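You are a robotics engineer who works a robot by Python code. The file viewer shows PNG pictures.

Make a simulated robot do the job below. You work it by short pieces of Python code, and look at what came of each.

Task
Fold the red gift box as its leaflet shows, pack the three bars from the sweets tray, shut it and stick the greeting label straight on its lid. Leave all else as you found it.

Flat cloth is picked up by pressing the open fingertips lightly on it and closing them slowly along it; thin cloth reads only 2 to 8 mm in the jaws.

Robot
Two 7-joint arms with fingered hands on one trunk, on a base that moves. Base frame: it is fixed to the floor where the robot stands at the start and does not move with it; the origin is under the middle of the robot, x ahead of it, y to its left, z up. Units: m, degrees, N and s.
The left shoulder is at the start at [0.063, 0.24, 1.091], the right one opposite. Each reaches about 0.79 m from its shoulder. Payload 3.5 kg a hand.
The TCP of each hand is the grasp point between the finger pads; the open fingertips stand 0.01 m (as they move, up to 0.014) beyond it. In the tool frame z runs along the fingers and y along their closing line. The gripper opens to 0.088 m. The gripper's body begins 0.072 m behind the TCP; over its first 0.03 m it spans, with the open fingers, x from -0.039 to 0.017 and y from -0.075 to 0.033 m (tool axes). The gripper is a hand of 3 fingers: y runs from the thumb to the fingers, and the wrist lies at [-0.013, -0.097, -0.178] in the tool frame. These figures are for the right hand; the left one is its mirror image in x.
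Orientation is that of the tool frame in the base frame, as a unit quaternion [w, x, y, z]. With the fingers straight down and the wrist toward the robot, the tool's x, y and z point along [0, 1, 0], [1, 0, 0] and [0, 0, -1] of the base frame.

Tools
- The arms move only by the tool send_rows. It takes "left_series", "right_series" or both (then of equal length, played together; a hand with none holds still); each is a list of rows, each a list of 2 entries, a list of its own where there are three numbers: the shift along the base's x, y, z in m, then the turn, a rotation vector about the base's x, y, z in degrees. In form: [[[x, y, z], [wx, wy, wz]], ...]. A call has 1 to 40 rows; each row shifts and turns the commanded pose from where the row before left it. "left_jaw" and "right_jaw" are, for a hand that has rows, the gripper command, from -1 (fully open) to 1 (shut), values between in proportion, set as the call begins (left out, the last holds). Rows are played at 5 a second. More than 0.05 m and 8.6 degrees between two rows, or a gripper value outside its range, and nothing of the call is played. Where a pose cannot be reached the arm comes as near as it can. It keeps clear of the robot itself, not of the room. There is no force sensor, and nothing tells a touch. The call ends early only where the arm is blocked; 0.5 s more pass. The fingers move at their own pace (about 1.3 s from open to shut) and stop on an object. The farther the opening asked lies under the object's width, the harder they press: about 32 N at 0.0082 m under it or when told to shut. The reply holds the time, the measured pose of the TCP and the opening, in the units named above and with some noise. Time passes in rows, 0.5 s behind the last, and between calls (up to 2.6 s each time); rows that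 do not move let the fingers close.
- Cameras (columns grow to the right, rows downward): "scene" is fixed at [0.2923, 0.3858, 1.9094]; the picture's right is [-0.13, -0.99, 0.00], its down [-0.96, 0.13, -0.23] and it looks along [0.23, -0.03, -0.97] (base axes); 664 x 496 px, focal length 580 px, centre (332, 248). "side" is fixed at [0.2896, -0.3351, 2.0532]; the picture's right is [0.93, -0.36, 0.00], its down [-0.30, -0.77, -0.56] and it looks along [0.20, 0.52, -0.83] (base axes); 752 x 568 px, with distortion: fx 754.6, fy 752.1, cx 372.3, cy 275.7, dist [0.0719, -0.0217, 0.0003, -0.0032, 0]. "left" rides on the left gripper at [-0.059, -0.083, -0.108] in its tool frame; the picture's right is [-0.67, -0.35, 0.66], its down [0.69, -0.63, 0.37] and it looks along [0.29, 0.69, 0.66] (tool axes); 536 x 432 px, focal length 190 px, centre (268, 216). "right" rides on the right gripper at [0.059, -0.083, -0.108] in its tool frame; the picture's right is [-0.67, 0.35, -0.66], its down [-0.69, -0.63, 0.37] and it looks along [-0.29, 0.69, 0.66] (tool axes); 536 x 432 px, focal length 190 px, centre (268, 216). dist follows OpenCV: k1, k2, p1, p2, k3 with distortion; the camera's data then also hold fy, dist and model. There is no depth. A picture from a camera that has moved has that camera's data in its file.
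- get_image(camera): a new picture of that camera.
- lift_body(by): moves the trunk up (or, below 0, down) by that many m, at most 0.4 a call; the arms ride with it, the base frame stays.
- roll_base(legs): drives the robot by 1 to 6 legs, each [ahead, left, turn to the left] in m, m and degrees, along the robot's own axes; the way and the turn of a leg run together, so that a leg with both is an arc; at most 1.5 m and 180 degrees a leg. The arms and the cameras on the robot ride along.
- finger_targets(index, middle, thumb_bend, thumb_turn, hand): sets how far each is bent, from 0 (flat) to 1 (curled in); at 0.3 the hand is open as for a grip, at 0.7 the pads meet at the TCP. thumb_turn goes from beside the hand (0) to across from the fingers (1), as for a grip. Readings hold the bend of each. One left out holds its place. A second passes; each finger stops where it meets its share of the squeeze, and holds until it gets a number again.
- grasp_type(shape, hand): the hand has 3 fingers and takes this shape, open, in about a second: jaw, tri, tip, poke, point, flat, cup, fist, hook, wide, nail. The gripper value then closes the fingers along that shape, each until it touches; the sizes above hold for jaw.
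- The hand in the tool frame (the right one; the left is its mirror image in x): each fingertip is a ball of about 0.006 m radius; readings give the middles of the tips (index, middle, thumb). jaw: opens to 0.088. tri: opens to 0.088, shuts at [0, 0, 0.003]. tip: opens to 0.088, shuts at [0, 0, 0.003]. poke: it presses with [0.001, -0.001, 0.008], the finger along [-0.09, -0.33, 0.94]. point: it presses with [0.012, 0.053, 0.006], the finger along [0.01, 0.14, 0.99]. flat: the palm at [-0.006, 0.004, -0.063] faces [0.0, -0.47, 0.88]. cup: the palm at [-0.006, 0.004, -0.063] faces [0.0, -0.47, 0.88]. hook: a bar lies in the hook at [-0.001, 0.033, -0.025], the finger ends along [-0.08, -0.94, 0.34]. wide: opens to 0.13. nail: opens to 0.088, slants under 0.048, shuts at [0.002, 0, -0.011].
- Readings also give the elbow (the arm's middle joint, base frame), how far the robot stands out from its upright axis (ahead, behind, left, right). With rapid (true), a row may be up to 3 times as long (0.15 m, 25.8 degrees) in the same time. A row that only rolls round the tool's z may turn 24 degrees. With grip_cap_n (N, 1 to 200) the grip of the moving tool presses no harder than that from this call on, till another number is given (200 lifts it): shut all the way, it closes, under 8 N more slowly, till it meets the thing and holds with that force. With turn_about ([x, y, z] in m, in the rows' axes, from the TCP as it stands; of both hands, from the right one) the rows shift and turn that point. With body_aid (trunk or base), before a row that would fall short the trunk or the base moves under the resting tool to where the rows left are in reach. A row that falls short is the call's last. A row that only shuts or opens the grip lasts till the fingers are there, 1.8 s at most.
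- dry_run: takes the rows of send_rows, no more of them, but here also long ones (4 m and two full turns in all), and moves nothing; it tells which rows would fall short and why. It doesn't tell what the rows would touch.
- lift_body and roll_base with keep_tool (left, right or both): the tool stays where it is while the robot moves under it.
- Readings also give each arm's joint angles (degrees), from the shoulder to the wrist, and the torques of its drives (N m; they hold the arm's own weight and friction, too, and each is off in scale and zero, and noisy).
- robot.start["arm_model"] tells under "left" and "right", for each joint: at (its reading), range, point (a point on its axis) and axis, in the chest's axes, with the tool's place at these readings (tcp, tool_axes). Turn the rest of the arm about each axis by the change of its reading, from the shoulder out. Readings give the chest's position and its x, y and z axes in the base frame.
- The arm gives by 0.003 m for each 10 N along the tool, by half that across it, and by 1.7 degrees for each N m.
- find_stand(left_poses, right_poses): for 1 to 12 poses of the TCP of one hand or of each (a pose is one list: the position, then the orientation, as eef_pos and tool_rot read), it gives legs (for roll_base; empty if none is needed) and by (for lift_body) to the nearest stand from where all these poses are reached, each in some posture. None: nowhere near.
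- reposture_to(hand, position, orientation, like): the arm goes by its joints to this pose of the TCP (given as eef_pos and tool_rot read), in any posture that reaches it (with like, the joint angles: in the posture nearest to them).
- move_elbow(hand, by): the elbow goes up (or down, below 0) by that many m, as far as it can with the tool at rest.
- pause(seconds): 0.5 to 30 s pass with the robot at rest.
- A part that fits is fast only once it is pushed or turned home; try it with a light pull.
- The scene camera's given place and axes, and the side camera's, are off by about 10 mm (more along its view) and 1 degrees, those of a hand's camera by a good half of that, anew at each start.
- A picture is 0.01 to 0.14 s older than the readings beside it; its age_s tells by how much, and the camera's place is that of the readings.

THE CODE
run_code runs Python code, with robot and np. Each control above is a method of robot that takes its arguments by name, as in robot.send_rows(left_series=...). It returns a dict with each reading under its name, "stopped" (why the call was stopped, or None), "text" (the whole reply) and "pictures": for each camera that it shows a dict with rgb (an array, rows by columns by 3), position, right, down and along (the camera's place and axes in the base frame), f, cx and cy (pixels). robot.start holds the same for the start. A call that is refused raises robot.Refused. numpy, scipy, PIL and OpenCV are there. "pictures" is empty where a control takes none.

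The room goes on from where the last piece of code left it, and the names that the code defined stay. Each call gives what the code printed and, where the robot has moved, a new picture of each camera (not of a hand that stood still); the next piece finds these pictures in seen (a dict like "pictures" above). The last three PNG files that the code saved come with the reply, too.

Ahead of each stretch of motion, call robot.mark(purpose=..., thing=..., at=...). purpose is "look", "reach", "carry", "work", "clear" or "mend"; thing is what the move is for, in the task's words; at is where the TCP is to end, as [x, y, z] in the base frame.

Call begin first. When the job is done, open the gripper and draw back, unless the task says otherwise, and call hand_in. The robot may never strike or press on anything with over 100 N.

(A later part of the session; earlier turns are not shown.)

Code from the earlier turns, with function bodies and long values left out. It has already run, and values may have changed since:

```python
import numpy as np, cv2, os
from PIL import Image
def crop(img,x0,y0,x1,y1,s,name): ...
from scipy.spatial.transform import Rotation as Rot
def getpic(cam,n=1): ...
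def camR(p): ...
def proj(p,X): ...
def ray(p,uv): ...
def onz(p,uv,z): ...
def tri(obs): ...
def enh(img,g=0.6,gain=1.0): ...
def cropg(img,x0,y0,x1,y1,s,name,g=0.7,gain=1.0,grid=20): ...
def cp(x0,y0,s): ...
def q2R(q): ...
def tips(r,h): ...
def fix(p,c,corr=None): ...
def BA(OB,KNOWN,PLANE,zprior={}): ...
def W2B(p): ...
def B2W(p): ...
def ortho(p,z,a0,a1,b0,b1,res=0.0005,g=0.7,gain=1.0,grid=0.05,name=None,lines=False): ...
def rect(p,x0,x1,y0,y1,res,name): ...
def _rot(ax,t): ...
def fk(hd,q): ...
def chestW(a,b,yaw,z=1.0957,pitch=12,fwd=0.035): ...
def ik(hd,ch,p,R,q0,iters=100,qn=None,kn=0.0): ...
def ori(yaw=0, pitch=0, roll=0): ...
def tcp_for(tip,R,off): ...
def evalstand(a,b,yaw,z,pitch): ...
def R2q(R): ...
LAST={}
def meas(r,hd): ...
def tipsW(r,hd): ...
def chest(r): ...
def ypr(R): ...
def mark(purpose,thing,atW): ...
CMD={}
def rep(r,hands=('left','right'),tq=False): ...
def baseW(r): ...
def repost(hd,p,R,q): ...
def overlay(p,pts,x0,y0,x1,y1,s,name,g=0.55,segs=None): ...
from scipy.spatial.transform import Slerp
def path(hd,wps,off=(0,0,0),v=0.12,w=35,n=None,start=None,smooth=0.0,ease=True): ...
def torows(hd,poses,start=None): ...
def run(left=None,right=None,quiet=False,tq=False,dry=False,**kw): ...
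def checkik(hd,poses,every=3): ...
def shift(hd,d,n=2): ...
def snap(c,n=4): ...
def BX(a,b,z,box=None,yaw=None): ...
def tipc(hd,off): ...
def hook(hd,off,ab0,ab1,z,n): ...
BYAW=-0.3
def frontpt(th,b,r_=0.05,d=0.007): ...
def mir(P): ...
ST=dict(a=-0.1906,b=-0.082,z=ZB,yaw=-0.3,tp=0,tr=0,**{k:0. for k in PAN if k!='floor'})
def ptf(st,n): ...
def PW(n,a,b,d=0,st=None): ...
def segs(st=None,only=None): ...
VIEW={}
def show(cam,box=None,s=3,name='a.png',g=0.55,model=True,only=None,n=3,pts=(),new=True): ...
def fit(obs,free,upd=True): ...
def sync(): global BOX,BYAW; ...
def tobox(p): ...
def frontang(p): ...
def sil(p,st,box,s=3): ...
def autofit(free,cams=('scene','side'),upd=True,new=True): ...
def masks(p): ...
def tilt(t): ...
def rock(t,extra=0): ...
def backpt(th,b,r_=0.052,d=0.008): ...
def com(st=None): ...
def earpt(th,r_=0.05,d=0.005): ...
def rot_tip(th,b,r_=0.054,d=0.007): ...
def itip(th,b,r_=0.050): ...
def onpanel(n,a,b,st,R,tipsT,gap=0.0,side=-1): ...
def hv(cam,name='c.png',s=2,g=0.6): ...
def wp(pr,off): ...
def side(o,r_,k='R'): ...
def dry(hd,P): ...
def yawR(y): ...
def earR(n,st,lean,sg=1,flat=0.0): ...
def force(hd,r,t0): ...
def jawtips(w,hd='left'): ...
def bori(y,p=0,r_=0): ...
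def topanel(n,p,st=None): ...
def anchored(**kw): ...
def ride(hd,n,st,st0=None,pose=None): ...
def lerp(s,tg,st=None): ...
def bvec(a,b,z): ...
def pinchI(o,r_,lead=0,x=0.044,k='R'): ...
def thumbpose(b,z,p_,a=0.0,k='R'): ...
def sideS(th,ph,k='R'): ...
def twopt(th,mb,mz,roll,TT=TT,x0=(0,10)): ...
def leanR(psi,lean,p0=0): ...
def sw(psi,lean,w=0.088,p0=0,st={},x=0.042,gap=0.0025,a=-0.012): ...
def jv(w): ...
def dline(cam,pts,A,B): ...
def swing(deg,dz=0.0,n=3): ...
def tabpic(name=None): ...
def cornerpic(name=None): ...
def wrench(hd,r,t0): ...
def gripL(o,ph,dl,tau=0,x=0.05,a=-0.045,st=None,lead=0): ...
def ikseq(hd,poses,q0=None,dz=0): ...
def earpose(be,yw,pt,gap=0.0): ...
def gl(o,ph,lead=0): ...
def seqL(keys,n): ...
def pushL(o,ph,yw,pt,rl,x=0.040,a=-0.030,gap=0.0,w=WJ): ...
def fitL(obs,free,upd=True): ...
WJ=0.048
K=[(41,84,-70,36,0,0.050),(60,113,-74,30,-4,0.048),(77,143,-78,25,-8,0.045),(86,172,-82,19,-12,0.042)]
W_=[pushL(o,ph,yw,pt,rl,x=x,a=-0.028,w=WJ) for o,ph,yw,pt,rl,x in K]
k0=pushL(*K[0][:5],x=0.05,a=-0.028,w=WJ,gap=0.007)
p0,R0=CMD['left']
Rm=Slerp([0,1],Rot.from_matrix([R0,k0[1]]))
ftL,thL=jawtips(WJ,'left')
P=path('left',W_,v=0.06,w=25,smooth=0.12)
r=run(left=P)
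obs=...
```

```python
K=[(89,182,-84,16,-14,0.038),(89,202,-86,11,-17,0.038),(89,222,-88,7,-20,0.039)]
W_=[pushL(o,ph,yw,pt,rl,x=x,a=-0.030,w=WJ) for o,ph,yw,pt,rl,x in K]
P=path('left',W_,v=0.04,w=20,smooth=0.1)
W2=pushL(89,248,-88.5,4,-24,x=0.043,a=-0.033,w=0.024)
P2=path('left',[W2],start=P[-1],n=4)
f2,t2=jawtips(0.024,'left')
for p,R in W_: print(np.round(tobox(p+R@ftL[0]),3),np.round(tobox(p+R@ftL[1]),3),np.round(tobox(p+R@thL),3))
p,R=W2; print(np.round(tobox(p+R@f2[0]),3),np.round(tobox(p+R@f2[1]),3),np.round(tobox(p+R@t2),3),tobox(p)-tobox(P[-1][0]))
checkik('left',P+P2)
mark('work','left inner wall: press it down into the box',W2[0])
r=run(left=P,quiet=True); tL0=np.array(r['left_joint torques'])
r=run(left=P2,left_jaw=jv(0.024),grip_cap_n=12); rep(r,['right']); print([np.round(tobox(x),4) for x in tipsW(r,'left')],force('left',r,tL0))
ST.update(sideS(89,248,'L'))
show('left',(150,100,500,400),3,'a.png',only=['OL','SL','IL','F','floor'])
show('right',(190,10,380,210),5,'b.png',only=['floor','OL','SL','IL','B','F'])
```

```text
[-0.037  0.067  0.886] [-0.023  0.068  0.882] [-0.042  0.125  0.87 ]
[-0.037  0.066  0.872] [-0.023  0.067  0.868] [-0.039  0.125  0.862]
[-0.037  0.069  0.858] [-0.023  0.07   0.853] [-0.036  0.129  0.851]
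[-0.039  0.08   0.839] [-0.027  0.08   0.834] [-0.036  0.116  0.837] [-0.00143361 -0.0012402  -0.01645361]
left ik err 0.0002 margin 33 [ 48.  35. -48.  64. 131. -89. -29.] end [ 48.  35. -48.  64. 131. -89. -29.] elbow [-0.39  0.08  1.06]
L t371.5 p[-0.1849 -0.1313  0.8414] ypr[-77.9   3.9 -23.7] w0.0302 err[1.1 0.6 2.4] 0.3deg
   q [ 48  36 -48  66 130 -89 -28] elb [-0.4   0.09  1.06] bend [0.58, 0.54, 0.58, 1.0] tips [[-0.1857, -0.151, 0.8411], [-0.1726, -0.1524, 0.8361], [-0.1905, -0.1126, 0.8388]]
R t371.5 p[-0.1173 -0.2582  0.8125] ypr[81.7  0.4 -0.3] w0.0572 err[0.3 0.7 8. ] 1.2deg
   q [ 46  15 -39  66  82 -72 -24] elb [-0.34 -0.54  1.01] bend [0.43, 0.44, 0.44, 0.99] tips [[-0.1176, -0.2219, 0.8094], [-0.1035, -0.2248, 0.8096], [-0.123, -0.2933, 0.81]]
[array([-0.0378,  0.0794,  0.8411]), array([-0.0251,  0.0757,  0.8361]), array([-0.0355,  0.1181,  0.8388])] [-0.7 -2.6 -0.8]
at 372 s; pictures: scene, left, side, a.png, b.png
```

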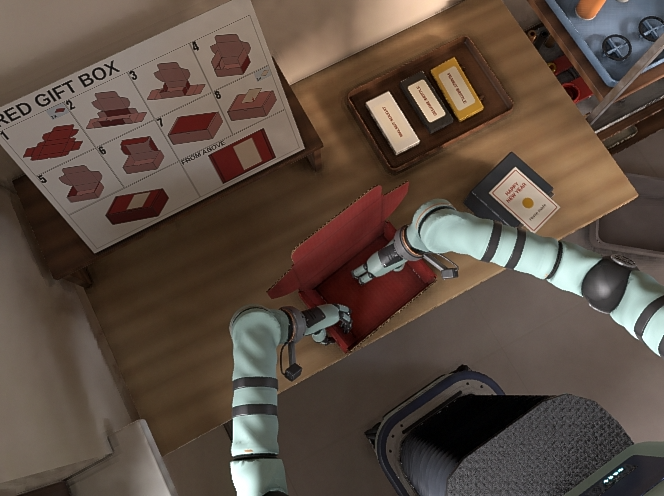

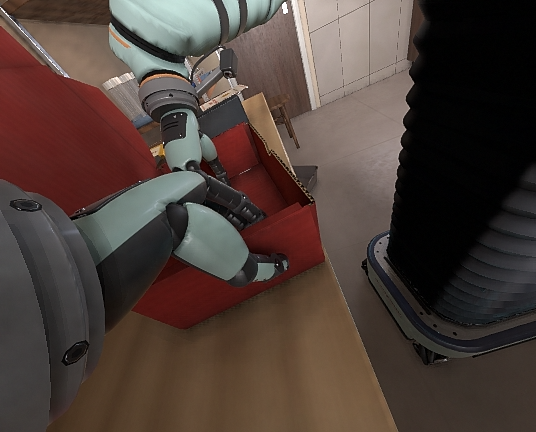

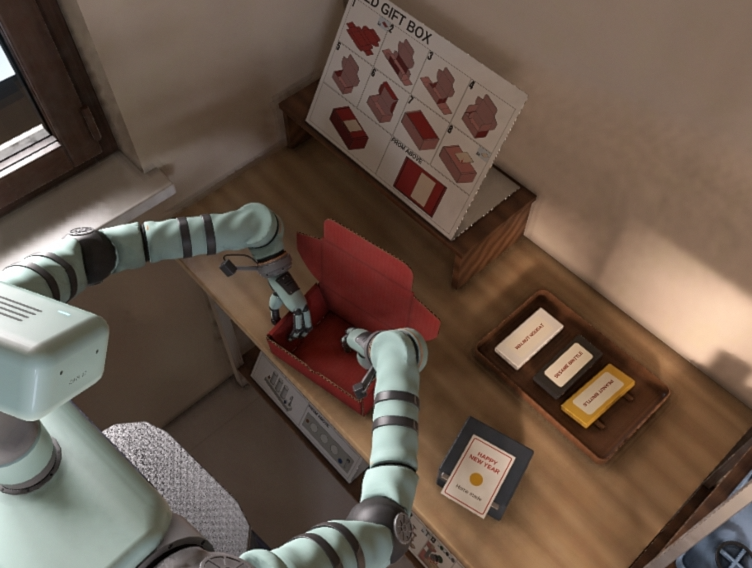

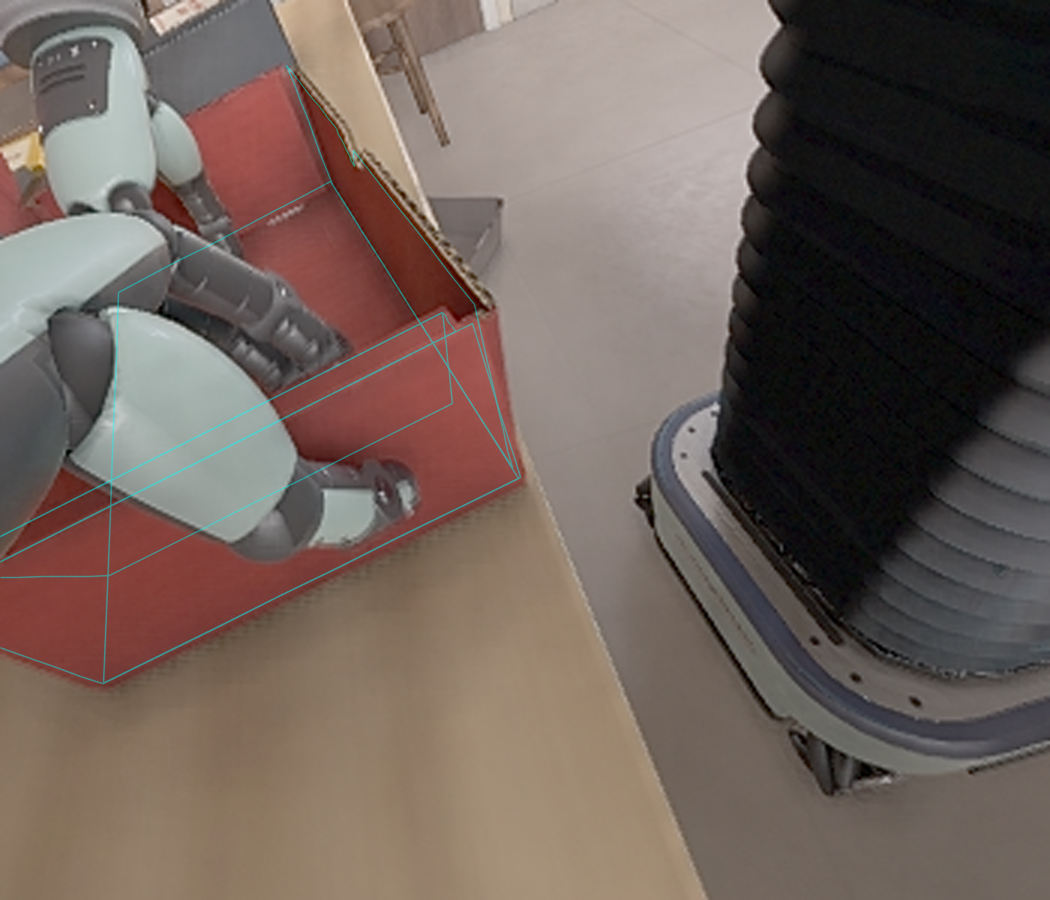

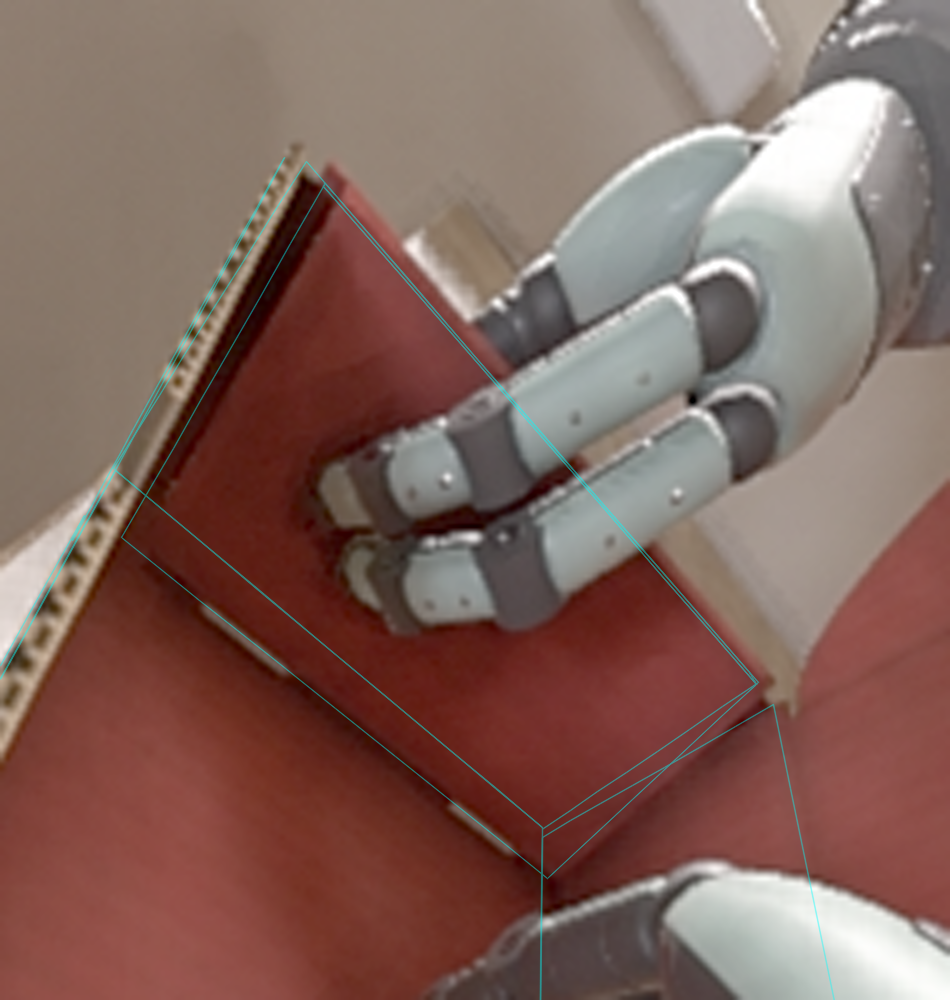

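```python
show('left',(265,175,335,245),14,'a.png',model=False,n=6)
show('left',(265,175,335,245),14,'b.png',new=False,only=['OL','SL','IL','F','FL'])
print(LAST['r']['left_fingertips'])
```

```text
[[-0.0044, 0.0189, 0.0036], [0.0091, 0.023, 0.0034], [-0.0004, -0.0196, 0.0017]]
at 372 s; pictures: a.png, b.png
```

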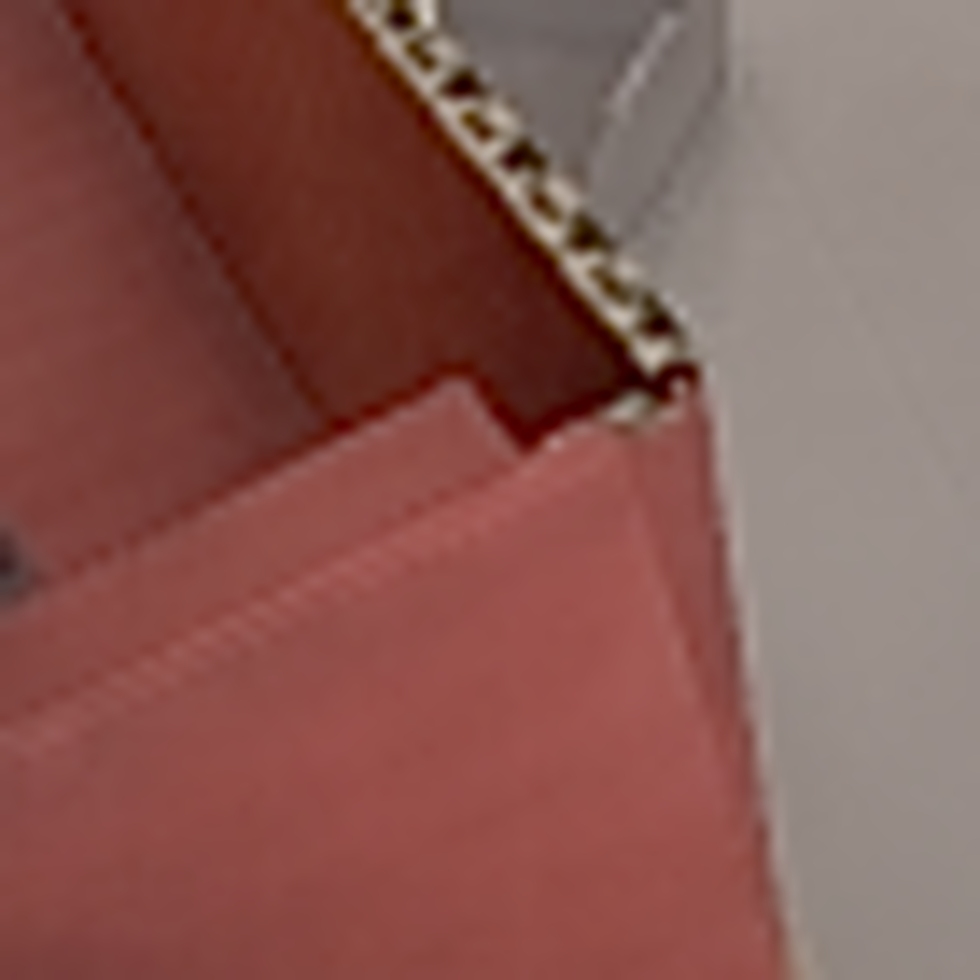

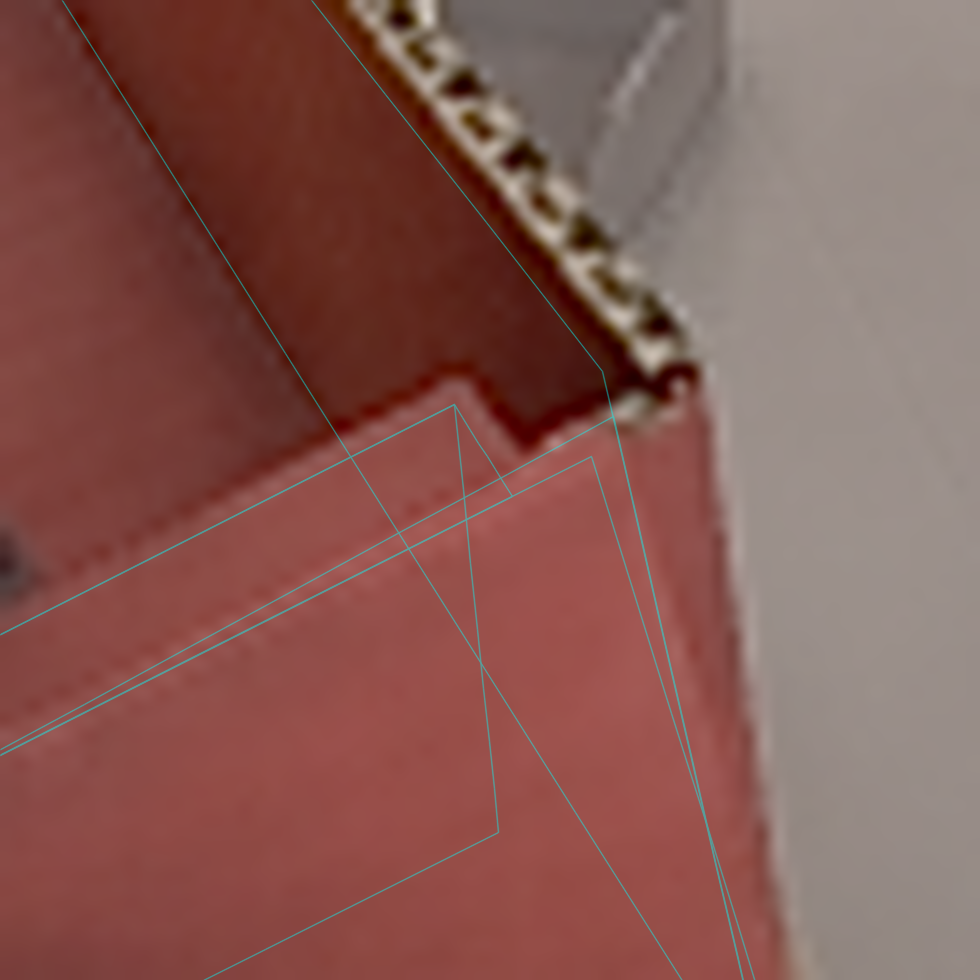

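```python
Rf=bori(-89,1,-28)
P=path('left',[(BX(-0.040,0.1005,0.826),bori(-89,2,-27)),(BX(-0.040,0.1095,0.8215),Rf)],v=0.02,smooth=0.1)
checkik('left',P); print(len(P))
mark('work','left inner wall: tabs to their slots',P[-1][0])
r=run(left=P); rep(r,['right']); print([np.round(tobox(x),4) for x in tipsW(r,'left')],force('left',r,tL0))
ST.update(sideS(90,265,'L'))
def tabL(name=None): return show('right',(210,95,320,195),9,name,model=False,n=5,g=0.55)
U0=tabL('b.png')
show('left',(150,100,500,400),3,'a.png',only=['OL','SL','IL','F','floor'])
```

```text
left ik err 0.0001 margin 31 [ 50.  33. -50.  57. 133. -95. -30.] end [ 50.  33. -50.  57. 133. -95. -30.] elbow [-0.39  0.07  1.05]
8
L t374.5 p[-0.1927 -0.1247  0.8261] ypr[-78.5   1.4 -27.7] w0.0255 err[ 0.6 -2.9  4.6] 0.6deg
   q [ 49  34 -50  59 133 -94 -28] elb [-0.38  0.08  1.06] bend [0.58, 0.56, 0.59, 1.0] tips [[-0.1949, -0.1446, 0.8269], [-0.1815, -0.1444, 0.8197], [-0.1971, -0.1094, 0.8239]]
R t374.5 p[-0.1174 -0.2583  0.813 ] ypr[81.7  0.7 -0.2] w0.0606 err[0.2 0.7 8.5] 0.9deg
   q [ 46  15 -39  66  82 -72 -24] elb [-0.34 -0.54  1.01] bend [0.43, 0.42, 0.42, 0.99] tips [[-0.1177, -0.2219, 0.8101], [-0.1022, -0.2235, 0.811], [-0.1224, -0.294, 0.8099]]
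[array([-0.0457,  0.0874,  0.8269]), array([-0.0325,  0.0851,  0.8197]), array([-0.0415,  0.1224,  0.8239])] [-1.4  3.1 -4.3]
at 374 s; pictures: scene, left, side, b.png, a.png
```

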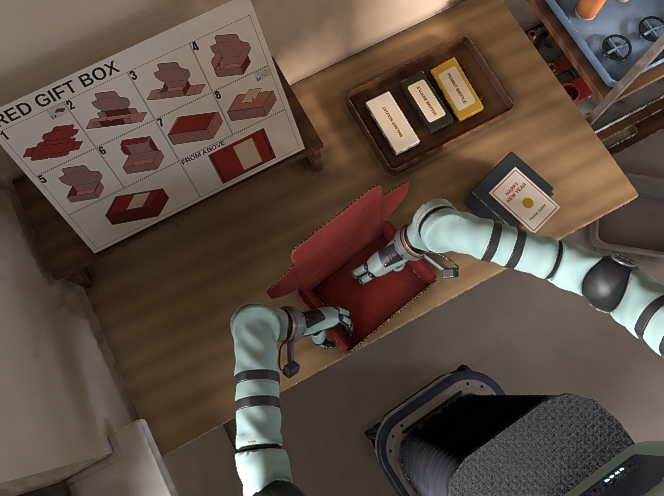

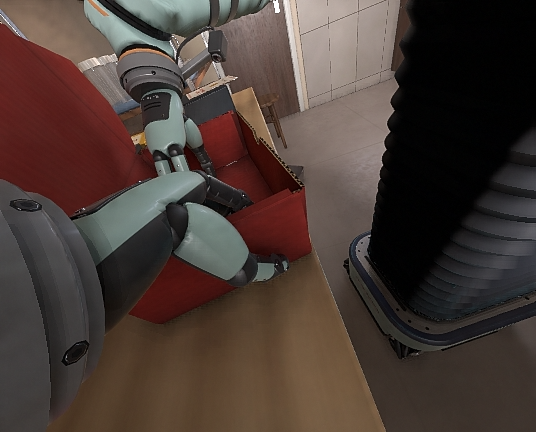

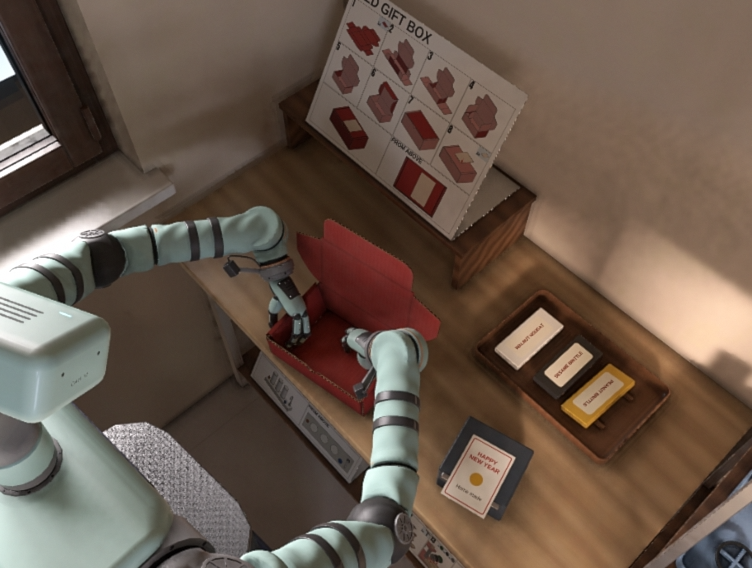

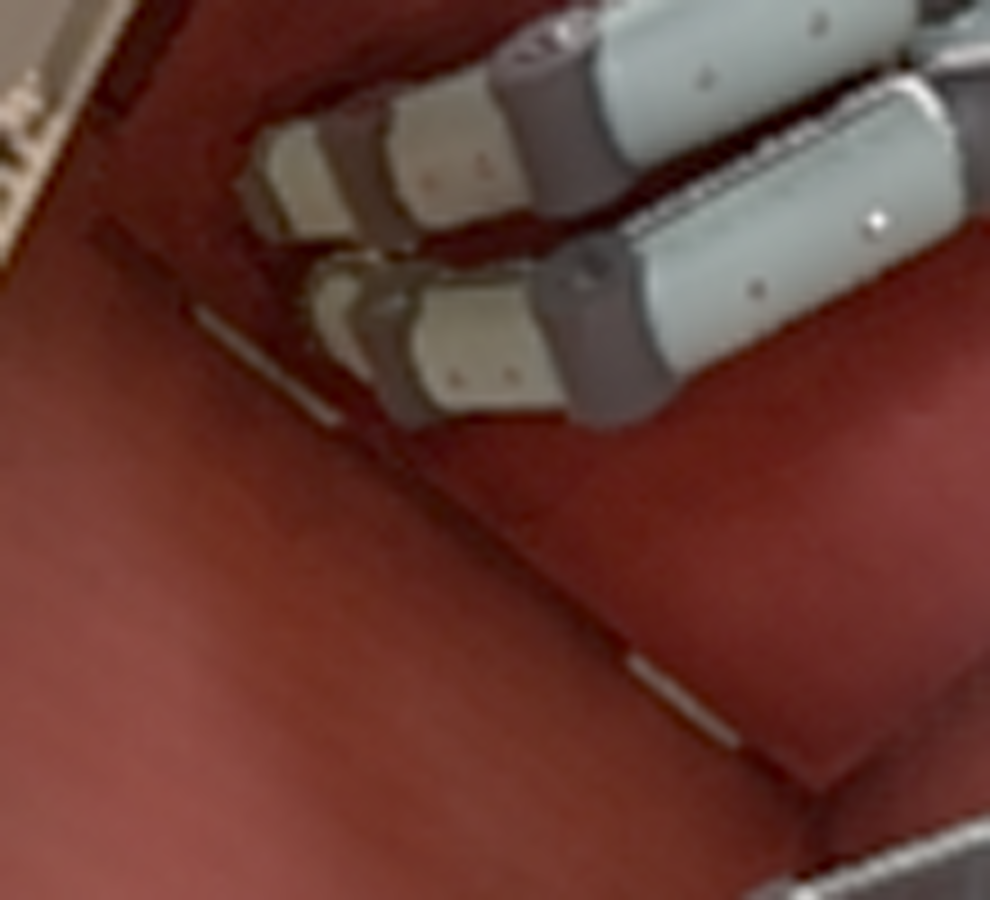

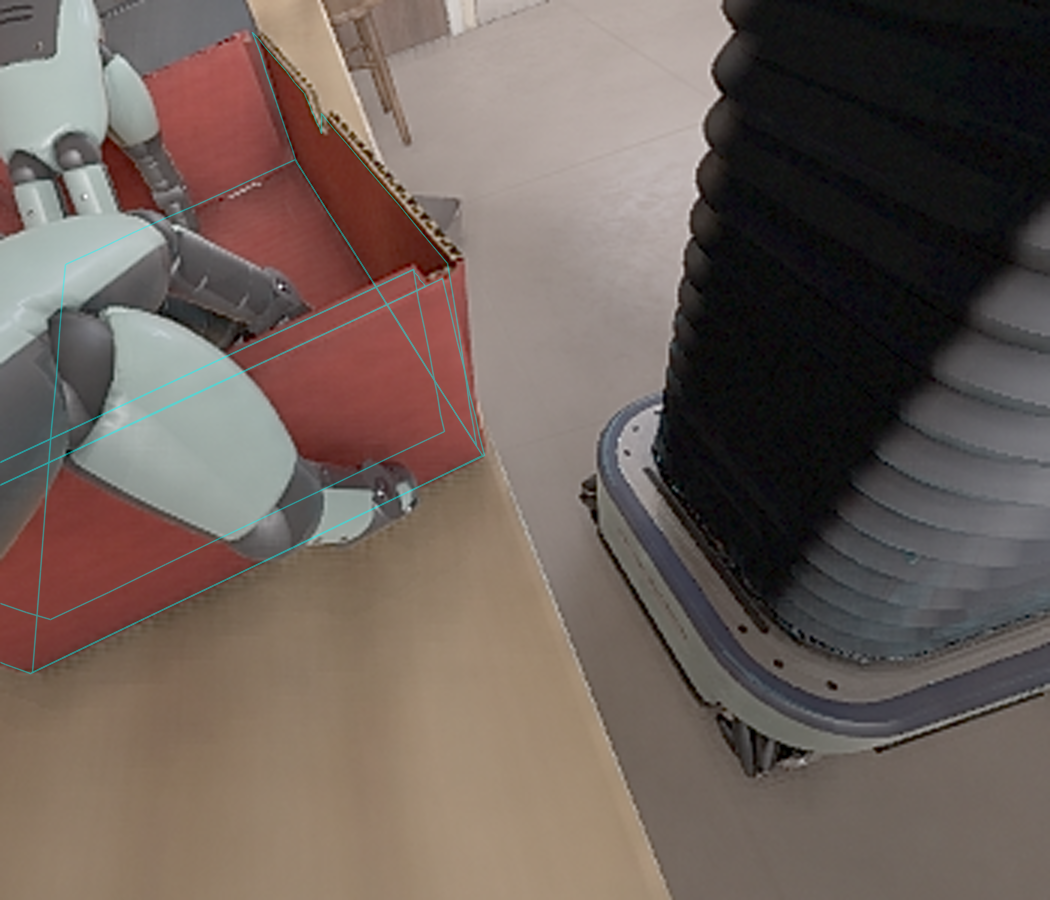

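```python
pR=VIEW['right'][0]
for uv in [(195,308),(338,420),(630,658),(738,742),(820,795),(97,232)]:
    print(np.round(tobox(B2W(onz(pR,VIEW['right'][1](*uv),0.803))),4))
print(wrench('left',LAST['r'],tL0))
p,R=meas(LAST['r'],'left'); print([np.round(R.T@(BX(a,0.103,0.8735)-p),4) for a in (-0.02,-0.01,0,0.01)])
print(Rot.from_euler('z',-BYAW,degrees=True).apply(Rot.from_matrix(R@CMD['left'][1].T).as_rotvec(degrees=True)))
show('right',(190,10,380,210),5,'b.png',only=['floor','OL','SL','IL','B','F'],pts=[BX(a,0.102,0.802) for a in (-0.047,-0.025,0.025,0.047)])
```

```text
[-0.0436  0.0916  0.803 ]
[-0.0218  0.0921  0.803 ]
[0.0311 0.0915 0.803 ]
[0.0539 0.0921 0.803 ]
[0.0728 0.0949 0.803 ]
[-0.0572  0.0911  0.803 ]
(array([ 3.46,  2.16, -5.33]), array([ 0.155,  0.834, -0.623]), array([-2.33,  1.42, -1.73, -1.56, -0.87, -0.94, -0.17]))
[array([-0.0044,  0.0052, -0.0511]), array([ 0.0044,  0.0055, -0.0557]), array([ 0.0133,  0.0058, -0.0604]), array([ 0.0221,  0.0061, -0.065 ])]
[-0.38781208 -0.34192025  0.25563998]
at 374 s; pictures: b.png
```

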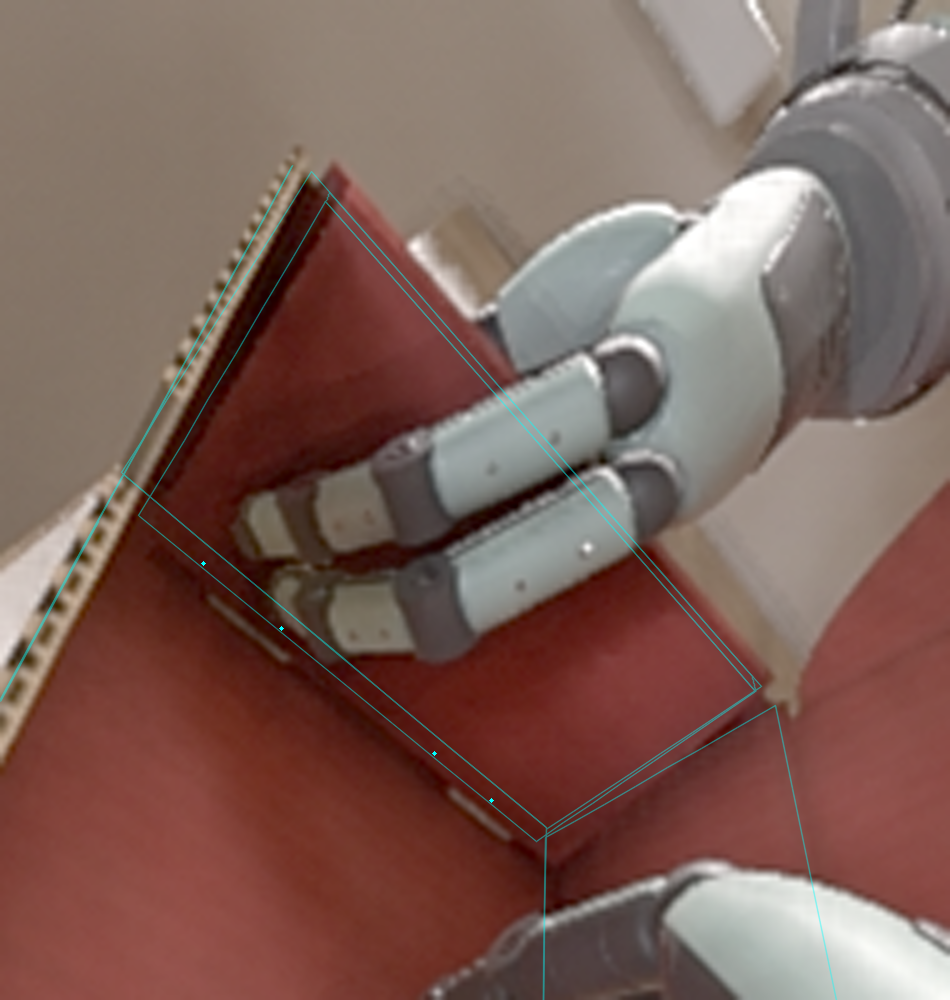

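```python
P=shift('left',bvec(0,0.002,-0.001),4)
r=run(left=P,left_jaw=jv(0.015)); print([np.round(tobox(x),4) for x in tipsW(r,'left')],force('left',r,tL0))
U1=tabL(); Image.fromarray(np.hstack([U0[250:,60:900],U1[250:,60:900]])).save('b.png')
show('left',(255,160,325,230),12,'a.png',model=False,n=5)
```

```text
L t376.0 p[-0.1929 -0.1243  0.8235] ypr[-78.5   1.5 -27.8] w0.0239 err[ 0.8 -4.4  3. ] 0.6deg
   q [ 49  34 -49  59 133 -94 -29] elb [-0.39  0.08  1.05] bend [0.59, 0.57, 0.62, 1.0] tips [[-0.1947, -0.1432, 0.824], [-0.1817, -0.1441, 0.8172], [-0.1963, -0.1145, 0.8224]]
[array([-0.0452,  0.0887,  0.824 ]), array([-0.0326,  0.0855,  0.8172]), array([-0.0416,  0.1172,  0.8224])] [-1.9  6.6 -1.9]
at 376 s; pictures: scene, side, b.png, a.png
```

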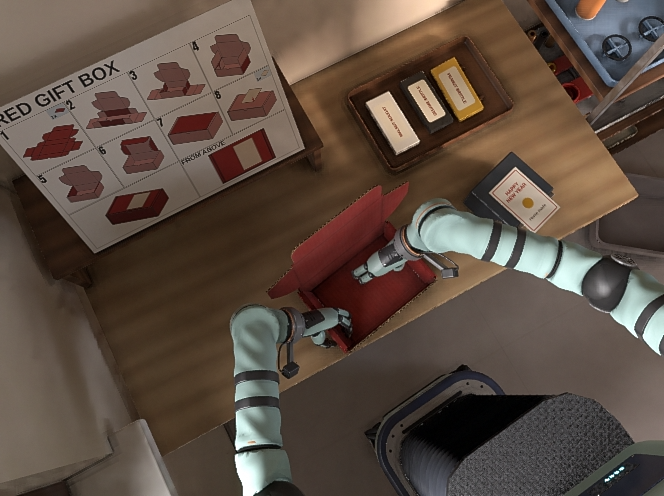

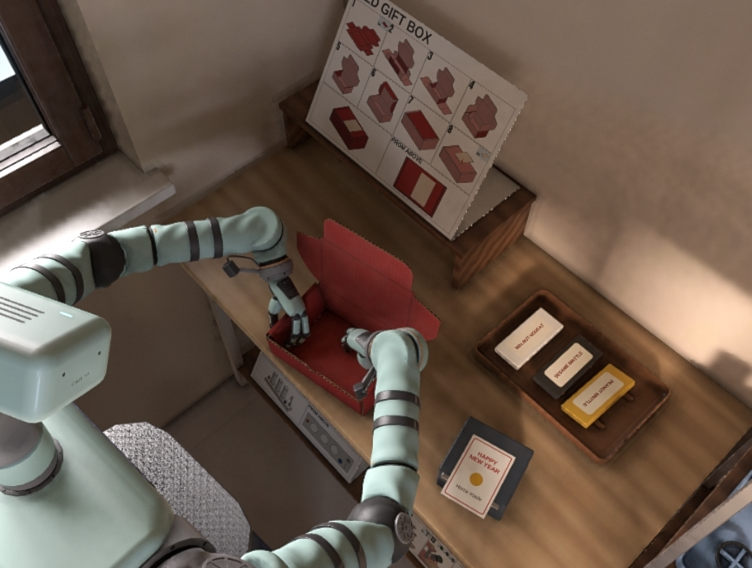

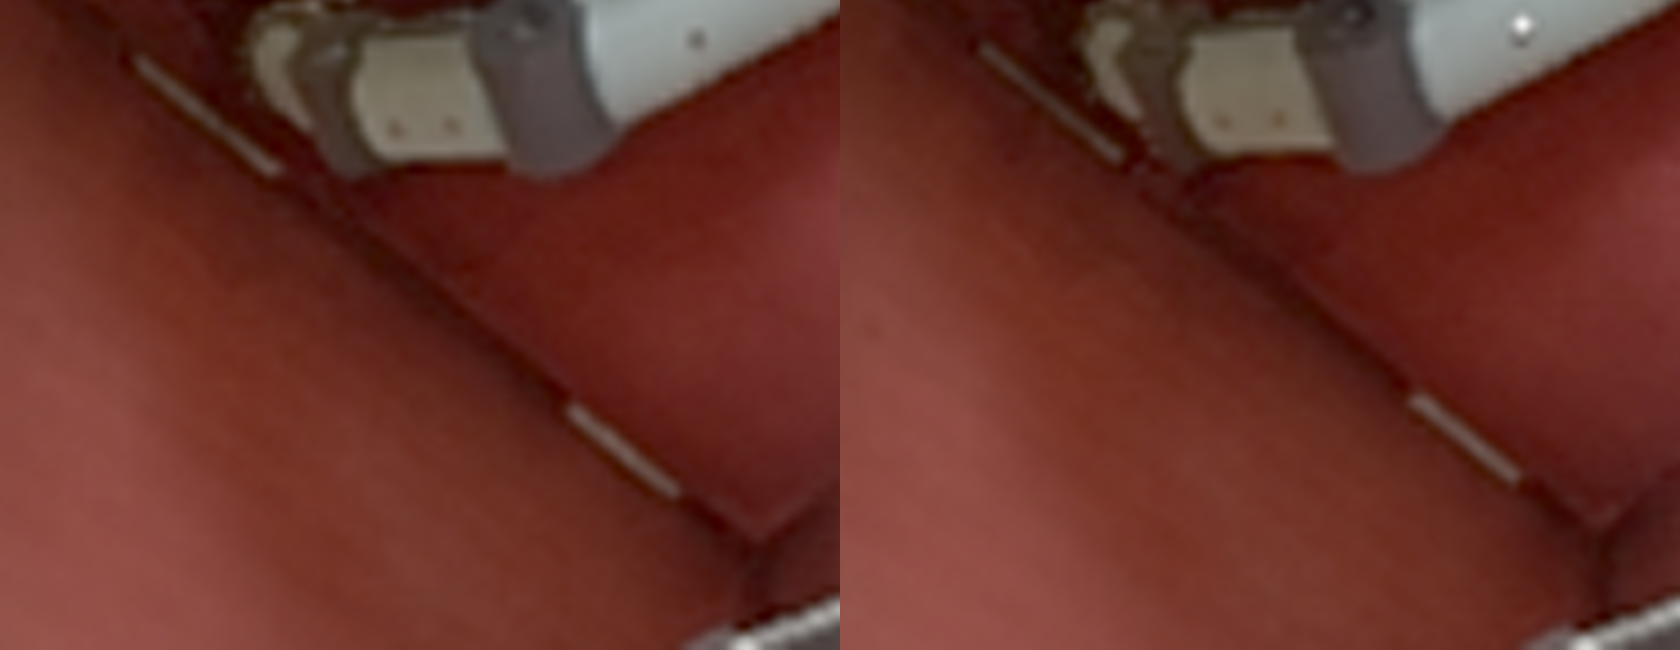

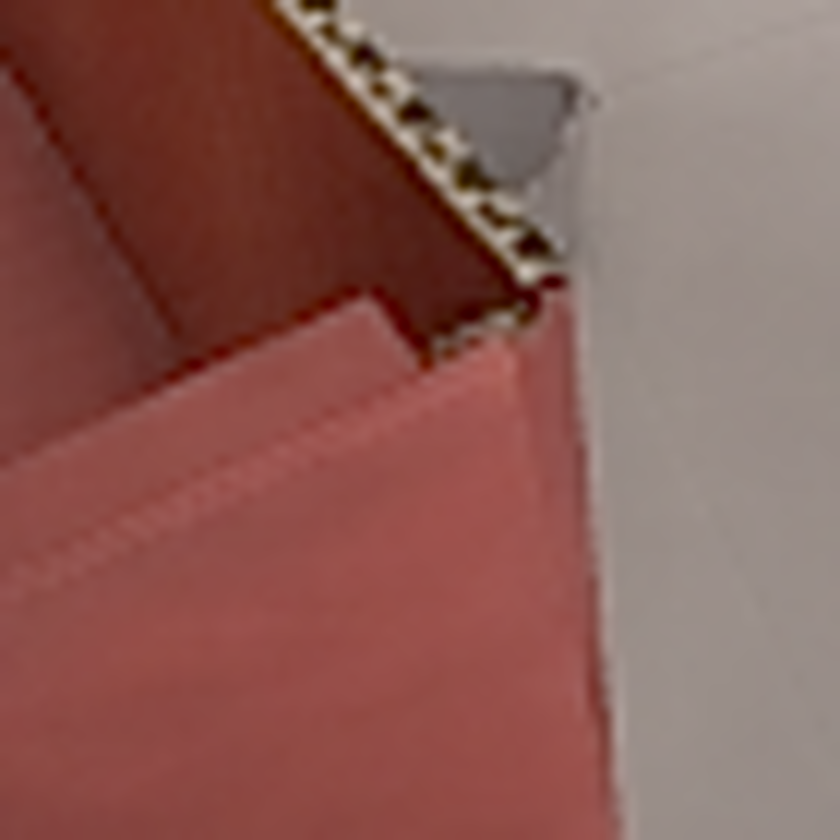

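```python
def tabpos(U,verbose=True):
    # white tabs in the right camera crop -> box coordinates on the floor plane
    g=U[...,1].astype(float); m=(g>75)&(U[...,0].astype(float)-g<38); m[:200]=0
    n,lab,st_,ce=cv2.connectedComponentsWithStats(m.astype(np.uint8)); out=[]
    for i in range(1,n):
        if 500<st_[i,4]<4000 and 80<st_[i,2]<190 and 60<st_[i,3]<150:
            out.append(np.round(tobox(B2W(onz(VIEW['right'][0],VIEW['right'][1](*ce[i]),0.803)))[:2],4).tolist()+[int(st_[i,4])])
    return out
print(tabpos(U0),tabpos(U1))
r=run(left=shift('left',[0,0,0.0005],3),left_jaw=jv(0.011),grip_cap_n=24); print([np.round(tobox(x),4) for x in tipsW(r,'left')],force('left',r,tL0))
U2=tabL(); print(tabpos(U2)); Image.fromarray(np.hstack([U1[150:,60:900],U2[150:,60:900]])).save('b.png')
show('left',(255,160,325,230),12,'a.png',model=False,n=5)
```

```text
[[0.0397, 0.0896, 826]] [[0.0413, 0.0928, 826]]
L t377.1 p[-0.1929 -0.1194  0.8222] ypr[-78.2   1.1 -27.8] w0.0158 err[0.8 0.5 1.2] 0.5deg
   q [ 49  34 -49  59 133 -94 -29] elb [-0.39  0.08  1.05] bend [0.68, 0.66, 0.66, 1.0] tips [[-0.1955, -0.1309, 0.8234], [-0.1831, -0.1299, 0.8167], [-0.1951, -0.1135, 0.8226]]
[array([-0.0438,  0.101 ,  0.8234]), array([-0.0313,  0.0997,  0.8167]), array([-0.0402,  0.118 ,  0.8226])] [ 0.8 -2.6  0.4]
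[]
at 377 s; pictures: scene, left, side, b.png, a.png
```

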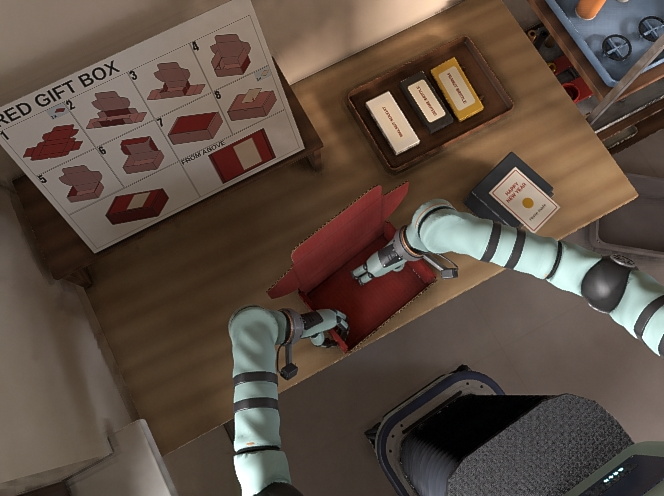

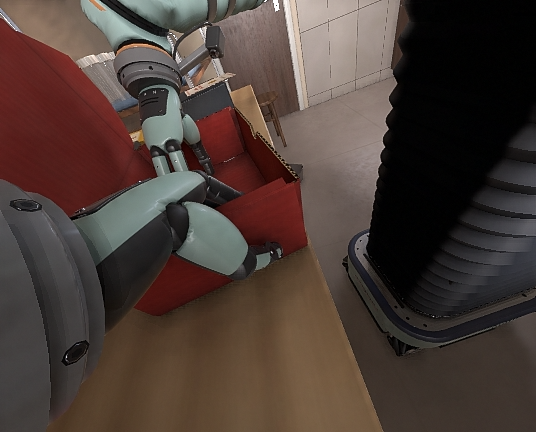

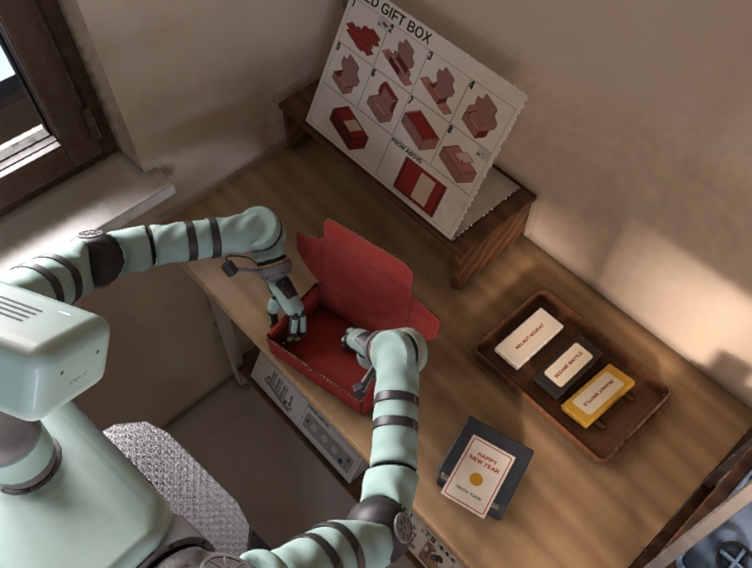

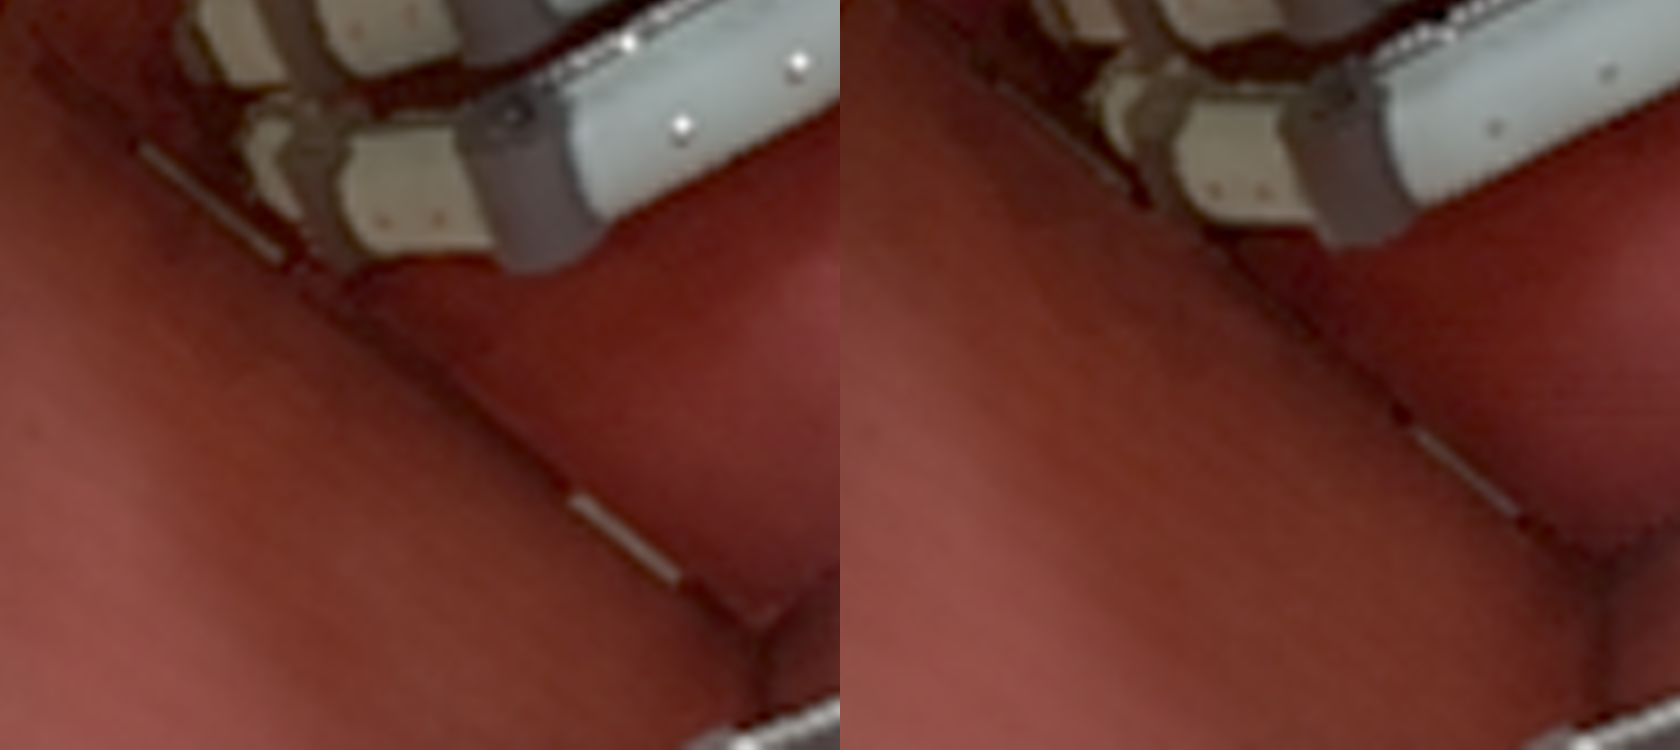

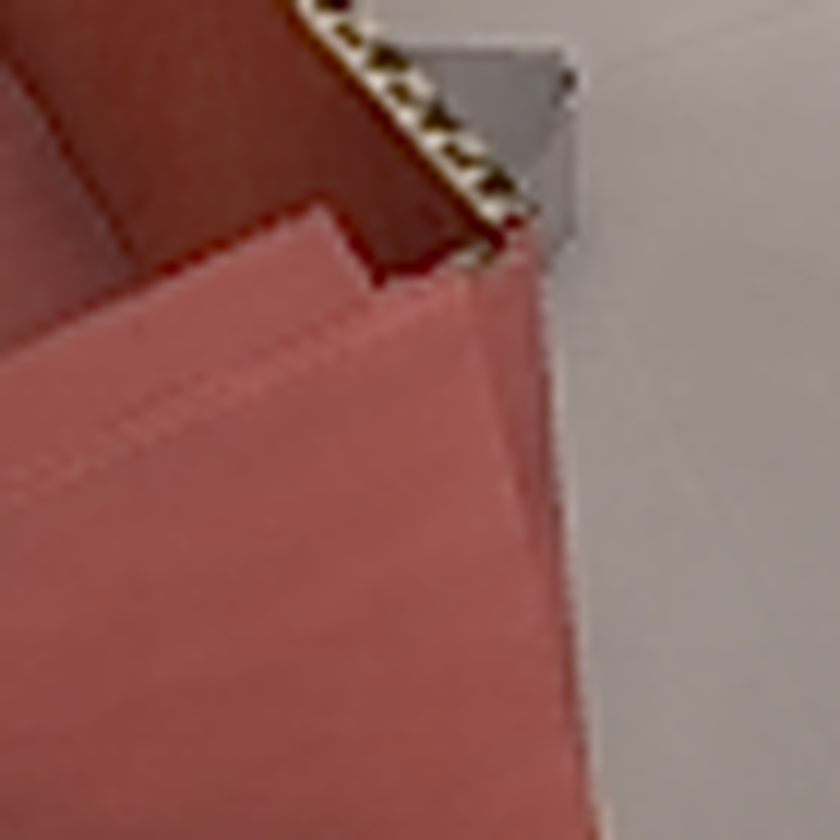

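```python
P=shift('left',[0,0,-0.010],6); mark('work','left inner wall: press the roll home',P[-1][0])
r=run(left=P,left_jaw=jv(0.021)); print([np.round(tobox(x),4) for x in tipsW(r,'left')],force('left',r,tL0))
U3=tabL(); Image.fromarray(np.hstack([U2[150:,60:900],U3[150:,60:900]])).save('b.png')
show('left',(255,160,325,230),12,'a.png',model=False,n=5)
```

```text
L t378.8 p[-0.1921 -0.1203  0.8155] ypr[-78.7   1.1 -26.9] w0.0209 err[ 1.6 -0.4  4.5] 1.1deg
   q [ 49  33 -49  57 132 -94 -30] elb [-0.39  0.07  1.05] bend [0.66, 0.65, 0.62, 1.0] tips [[-0.1946, -0.1333, 0.8158], [-0.1826, -0.1316, 0.8112], [-0.1942, -0.1118, 0.8158]]
[array([-0.0433,  0.0984,  0.8158]), array([-0.0312,  0.0979,  0.8112]), array([-0.039 ,  0.1195,  0.8158])] [  0.1  -0.9 -13.1]
at 379 s; pictures: scene, left, side, b.png, a.png
```

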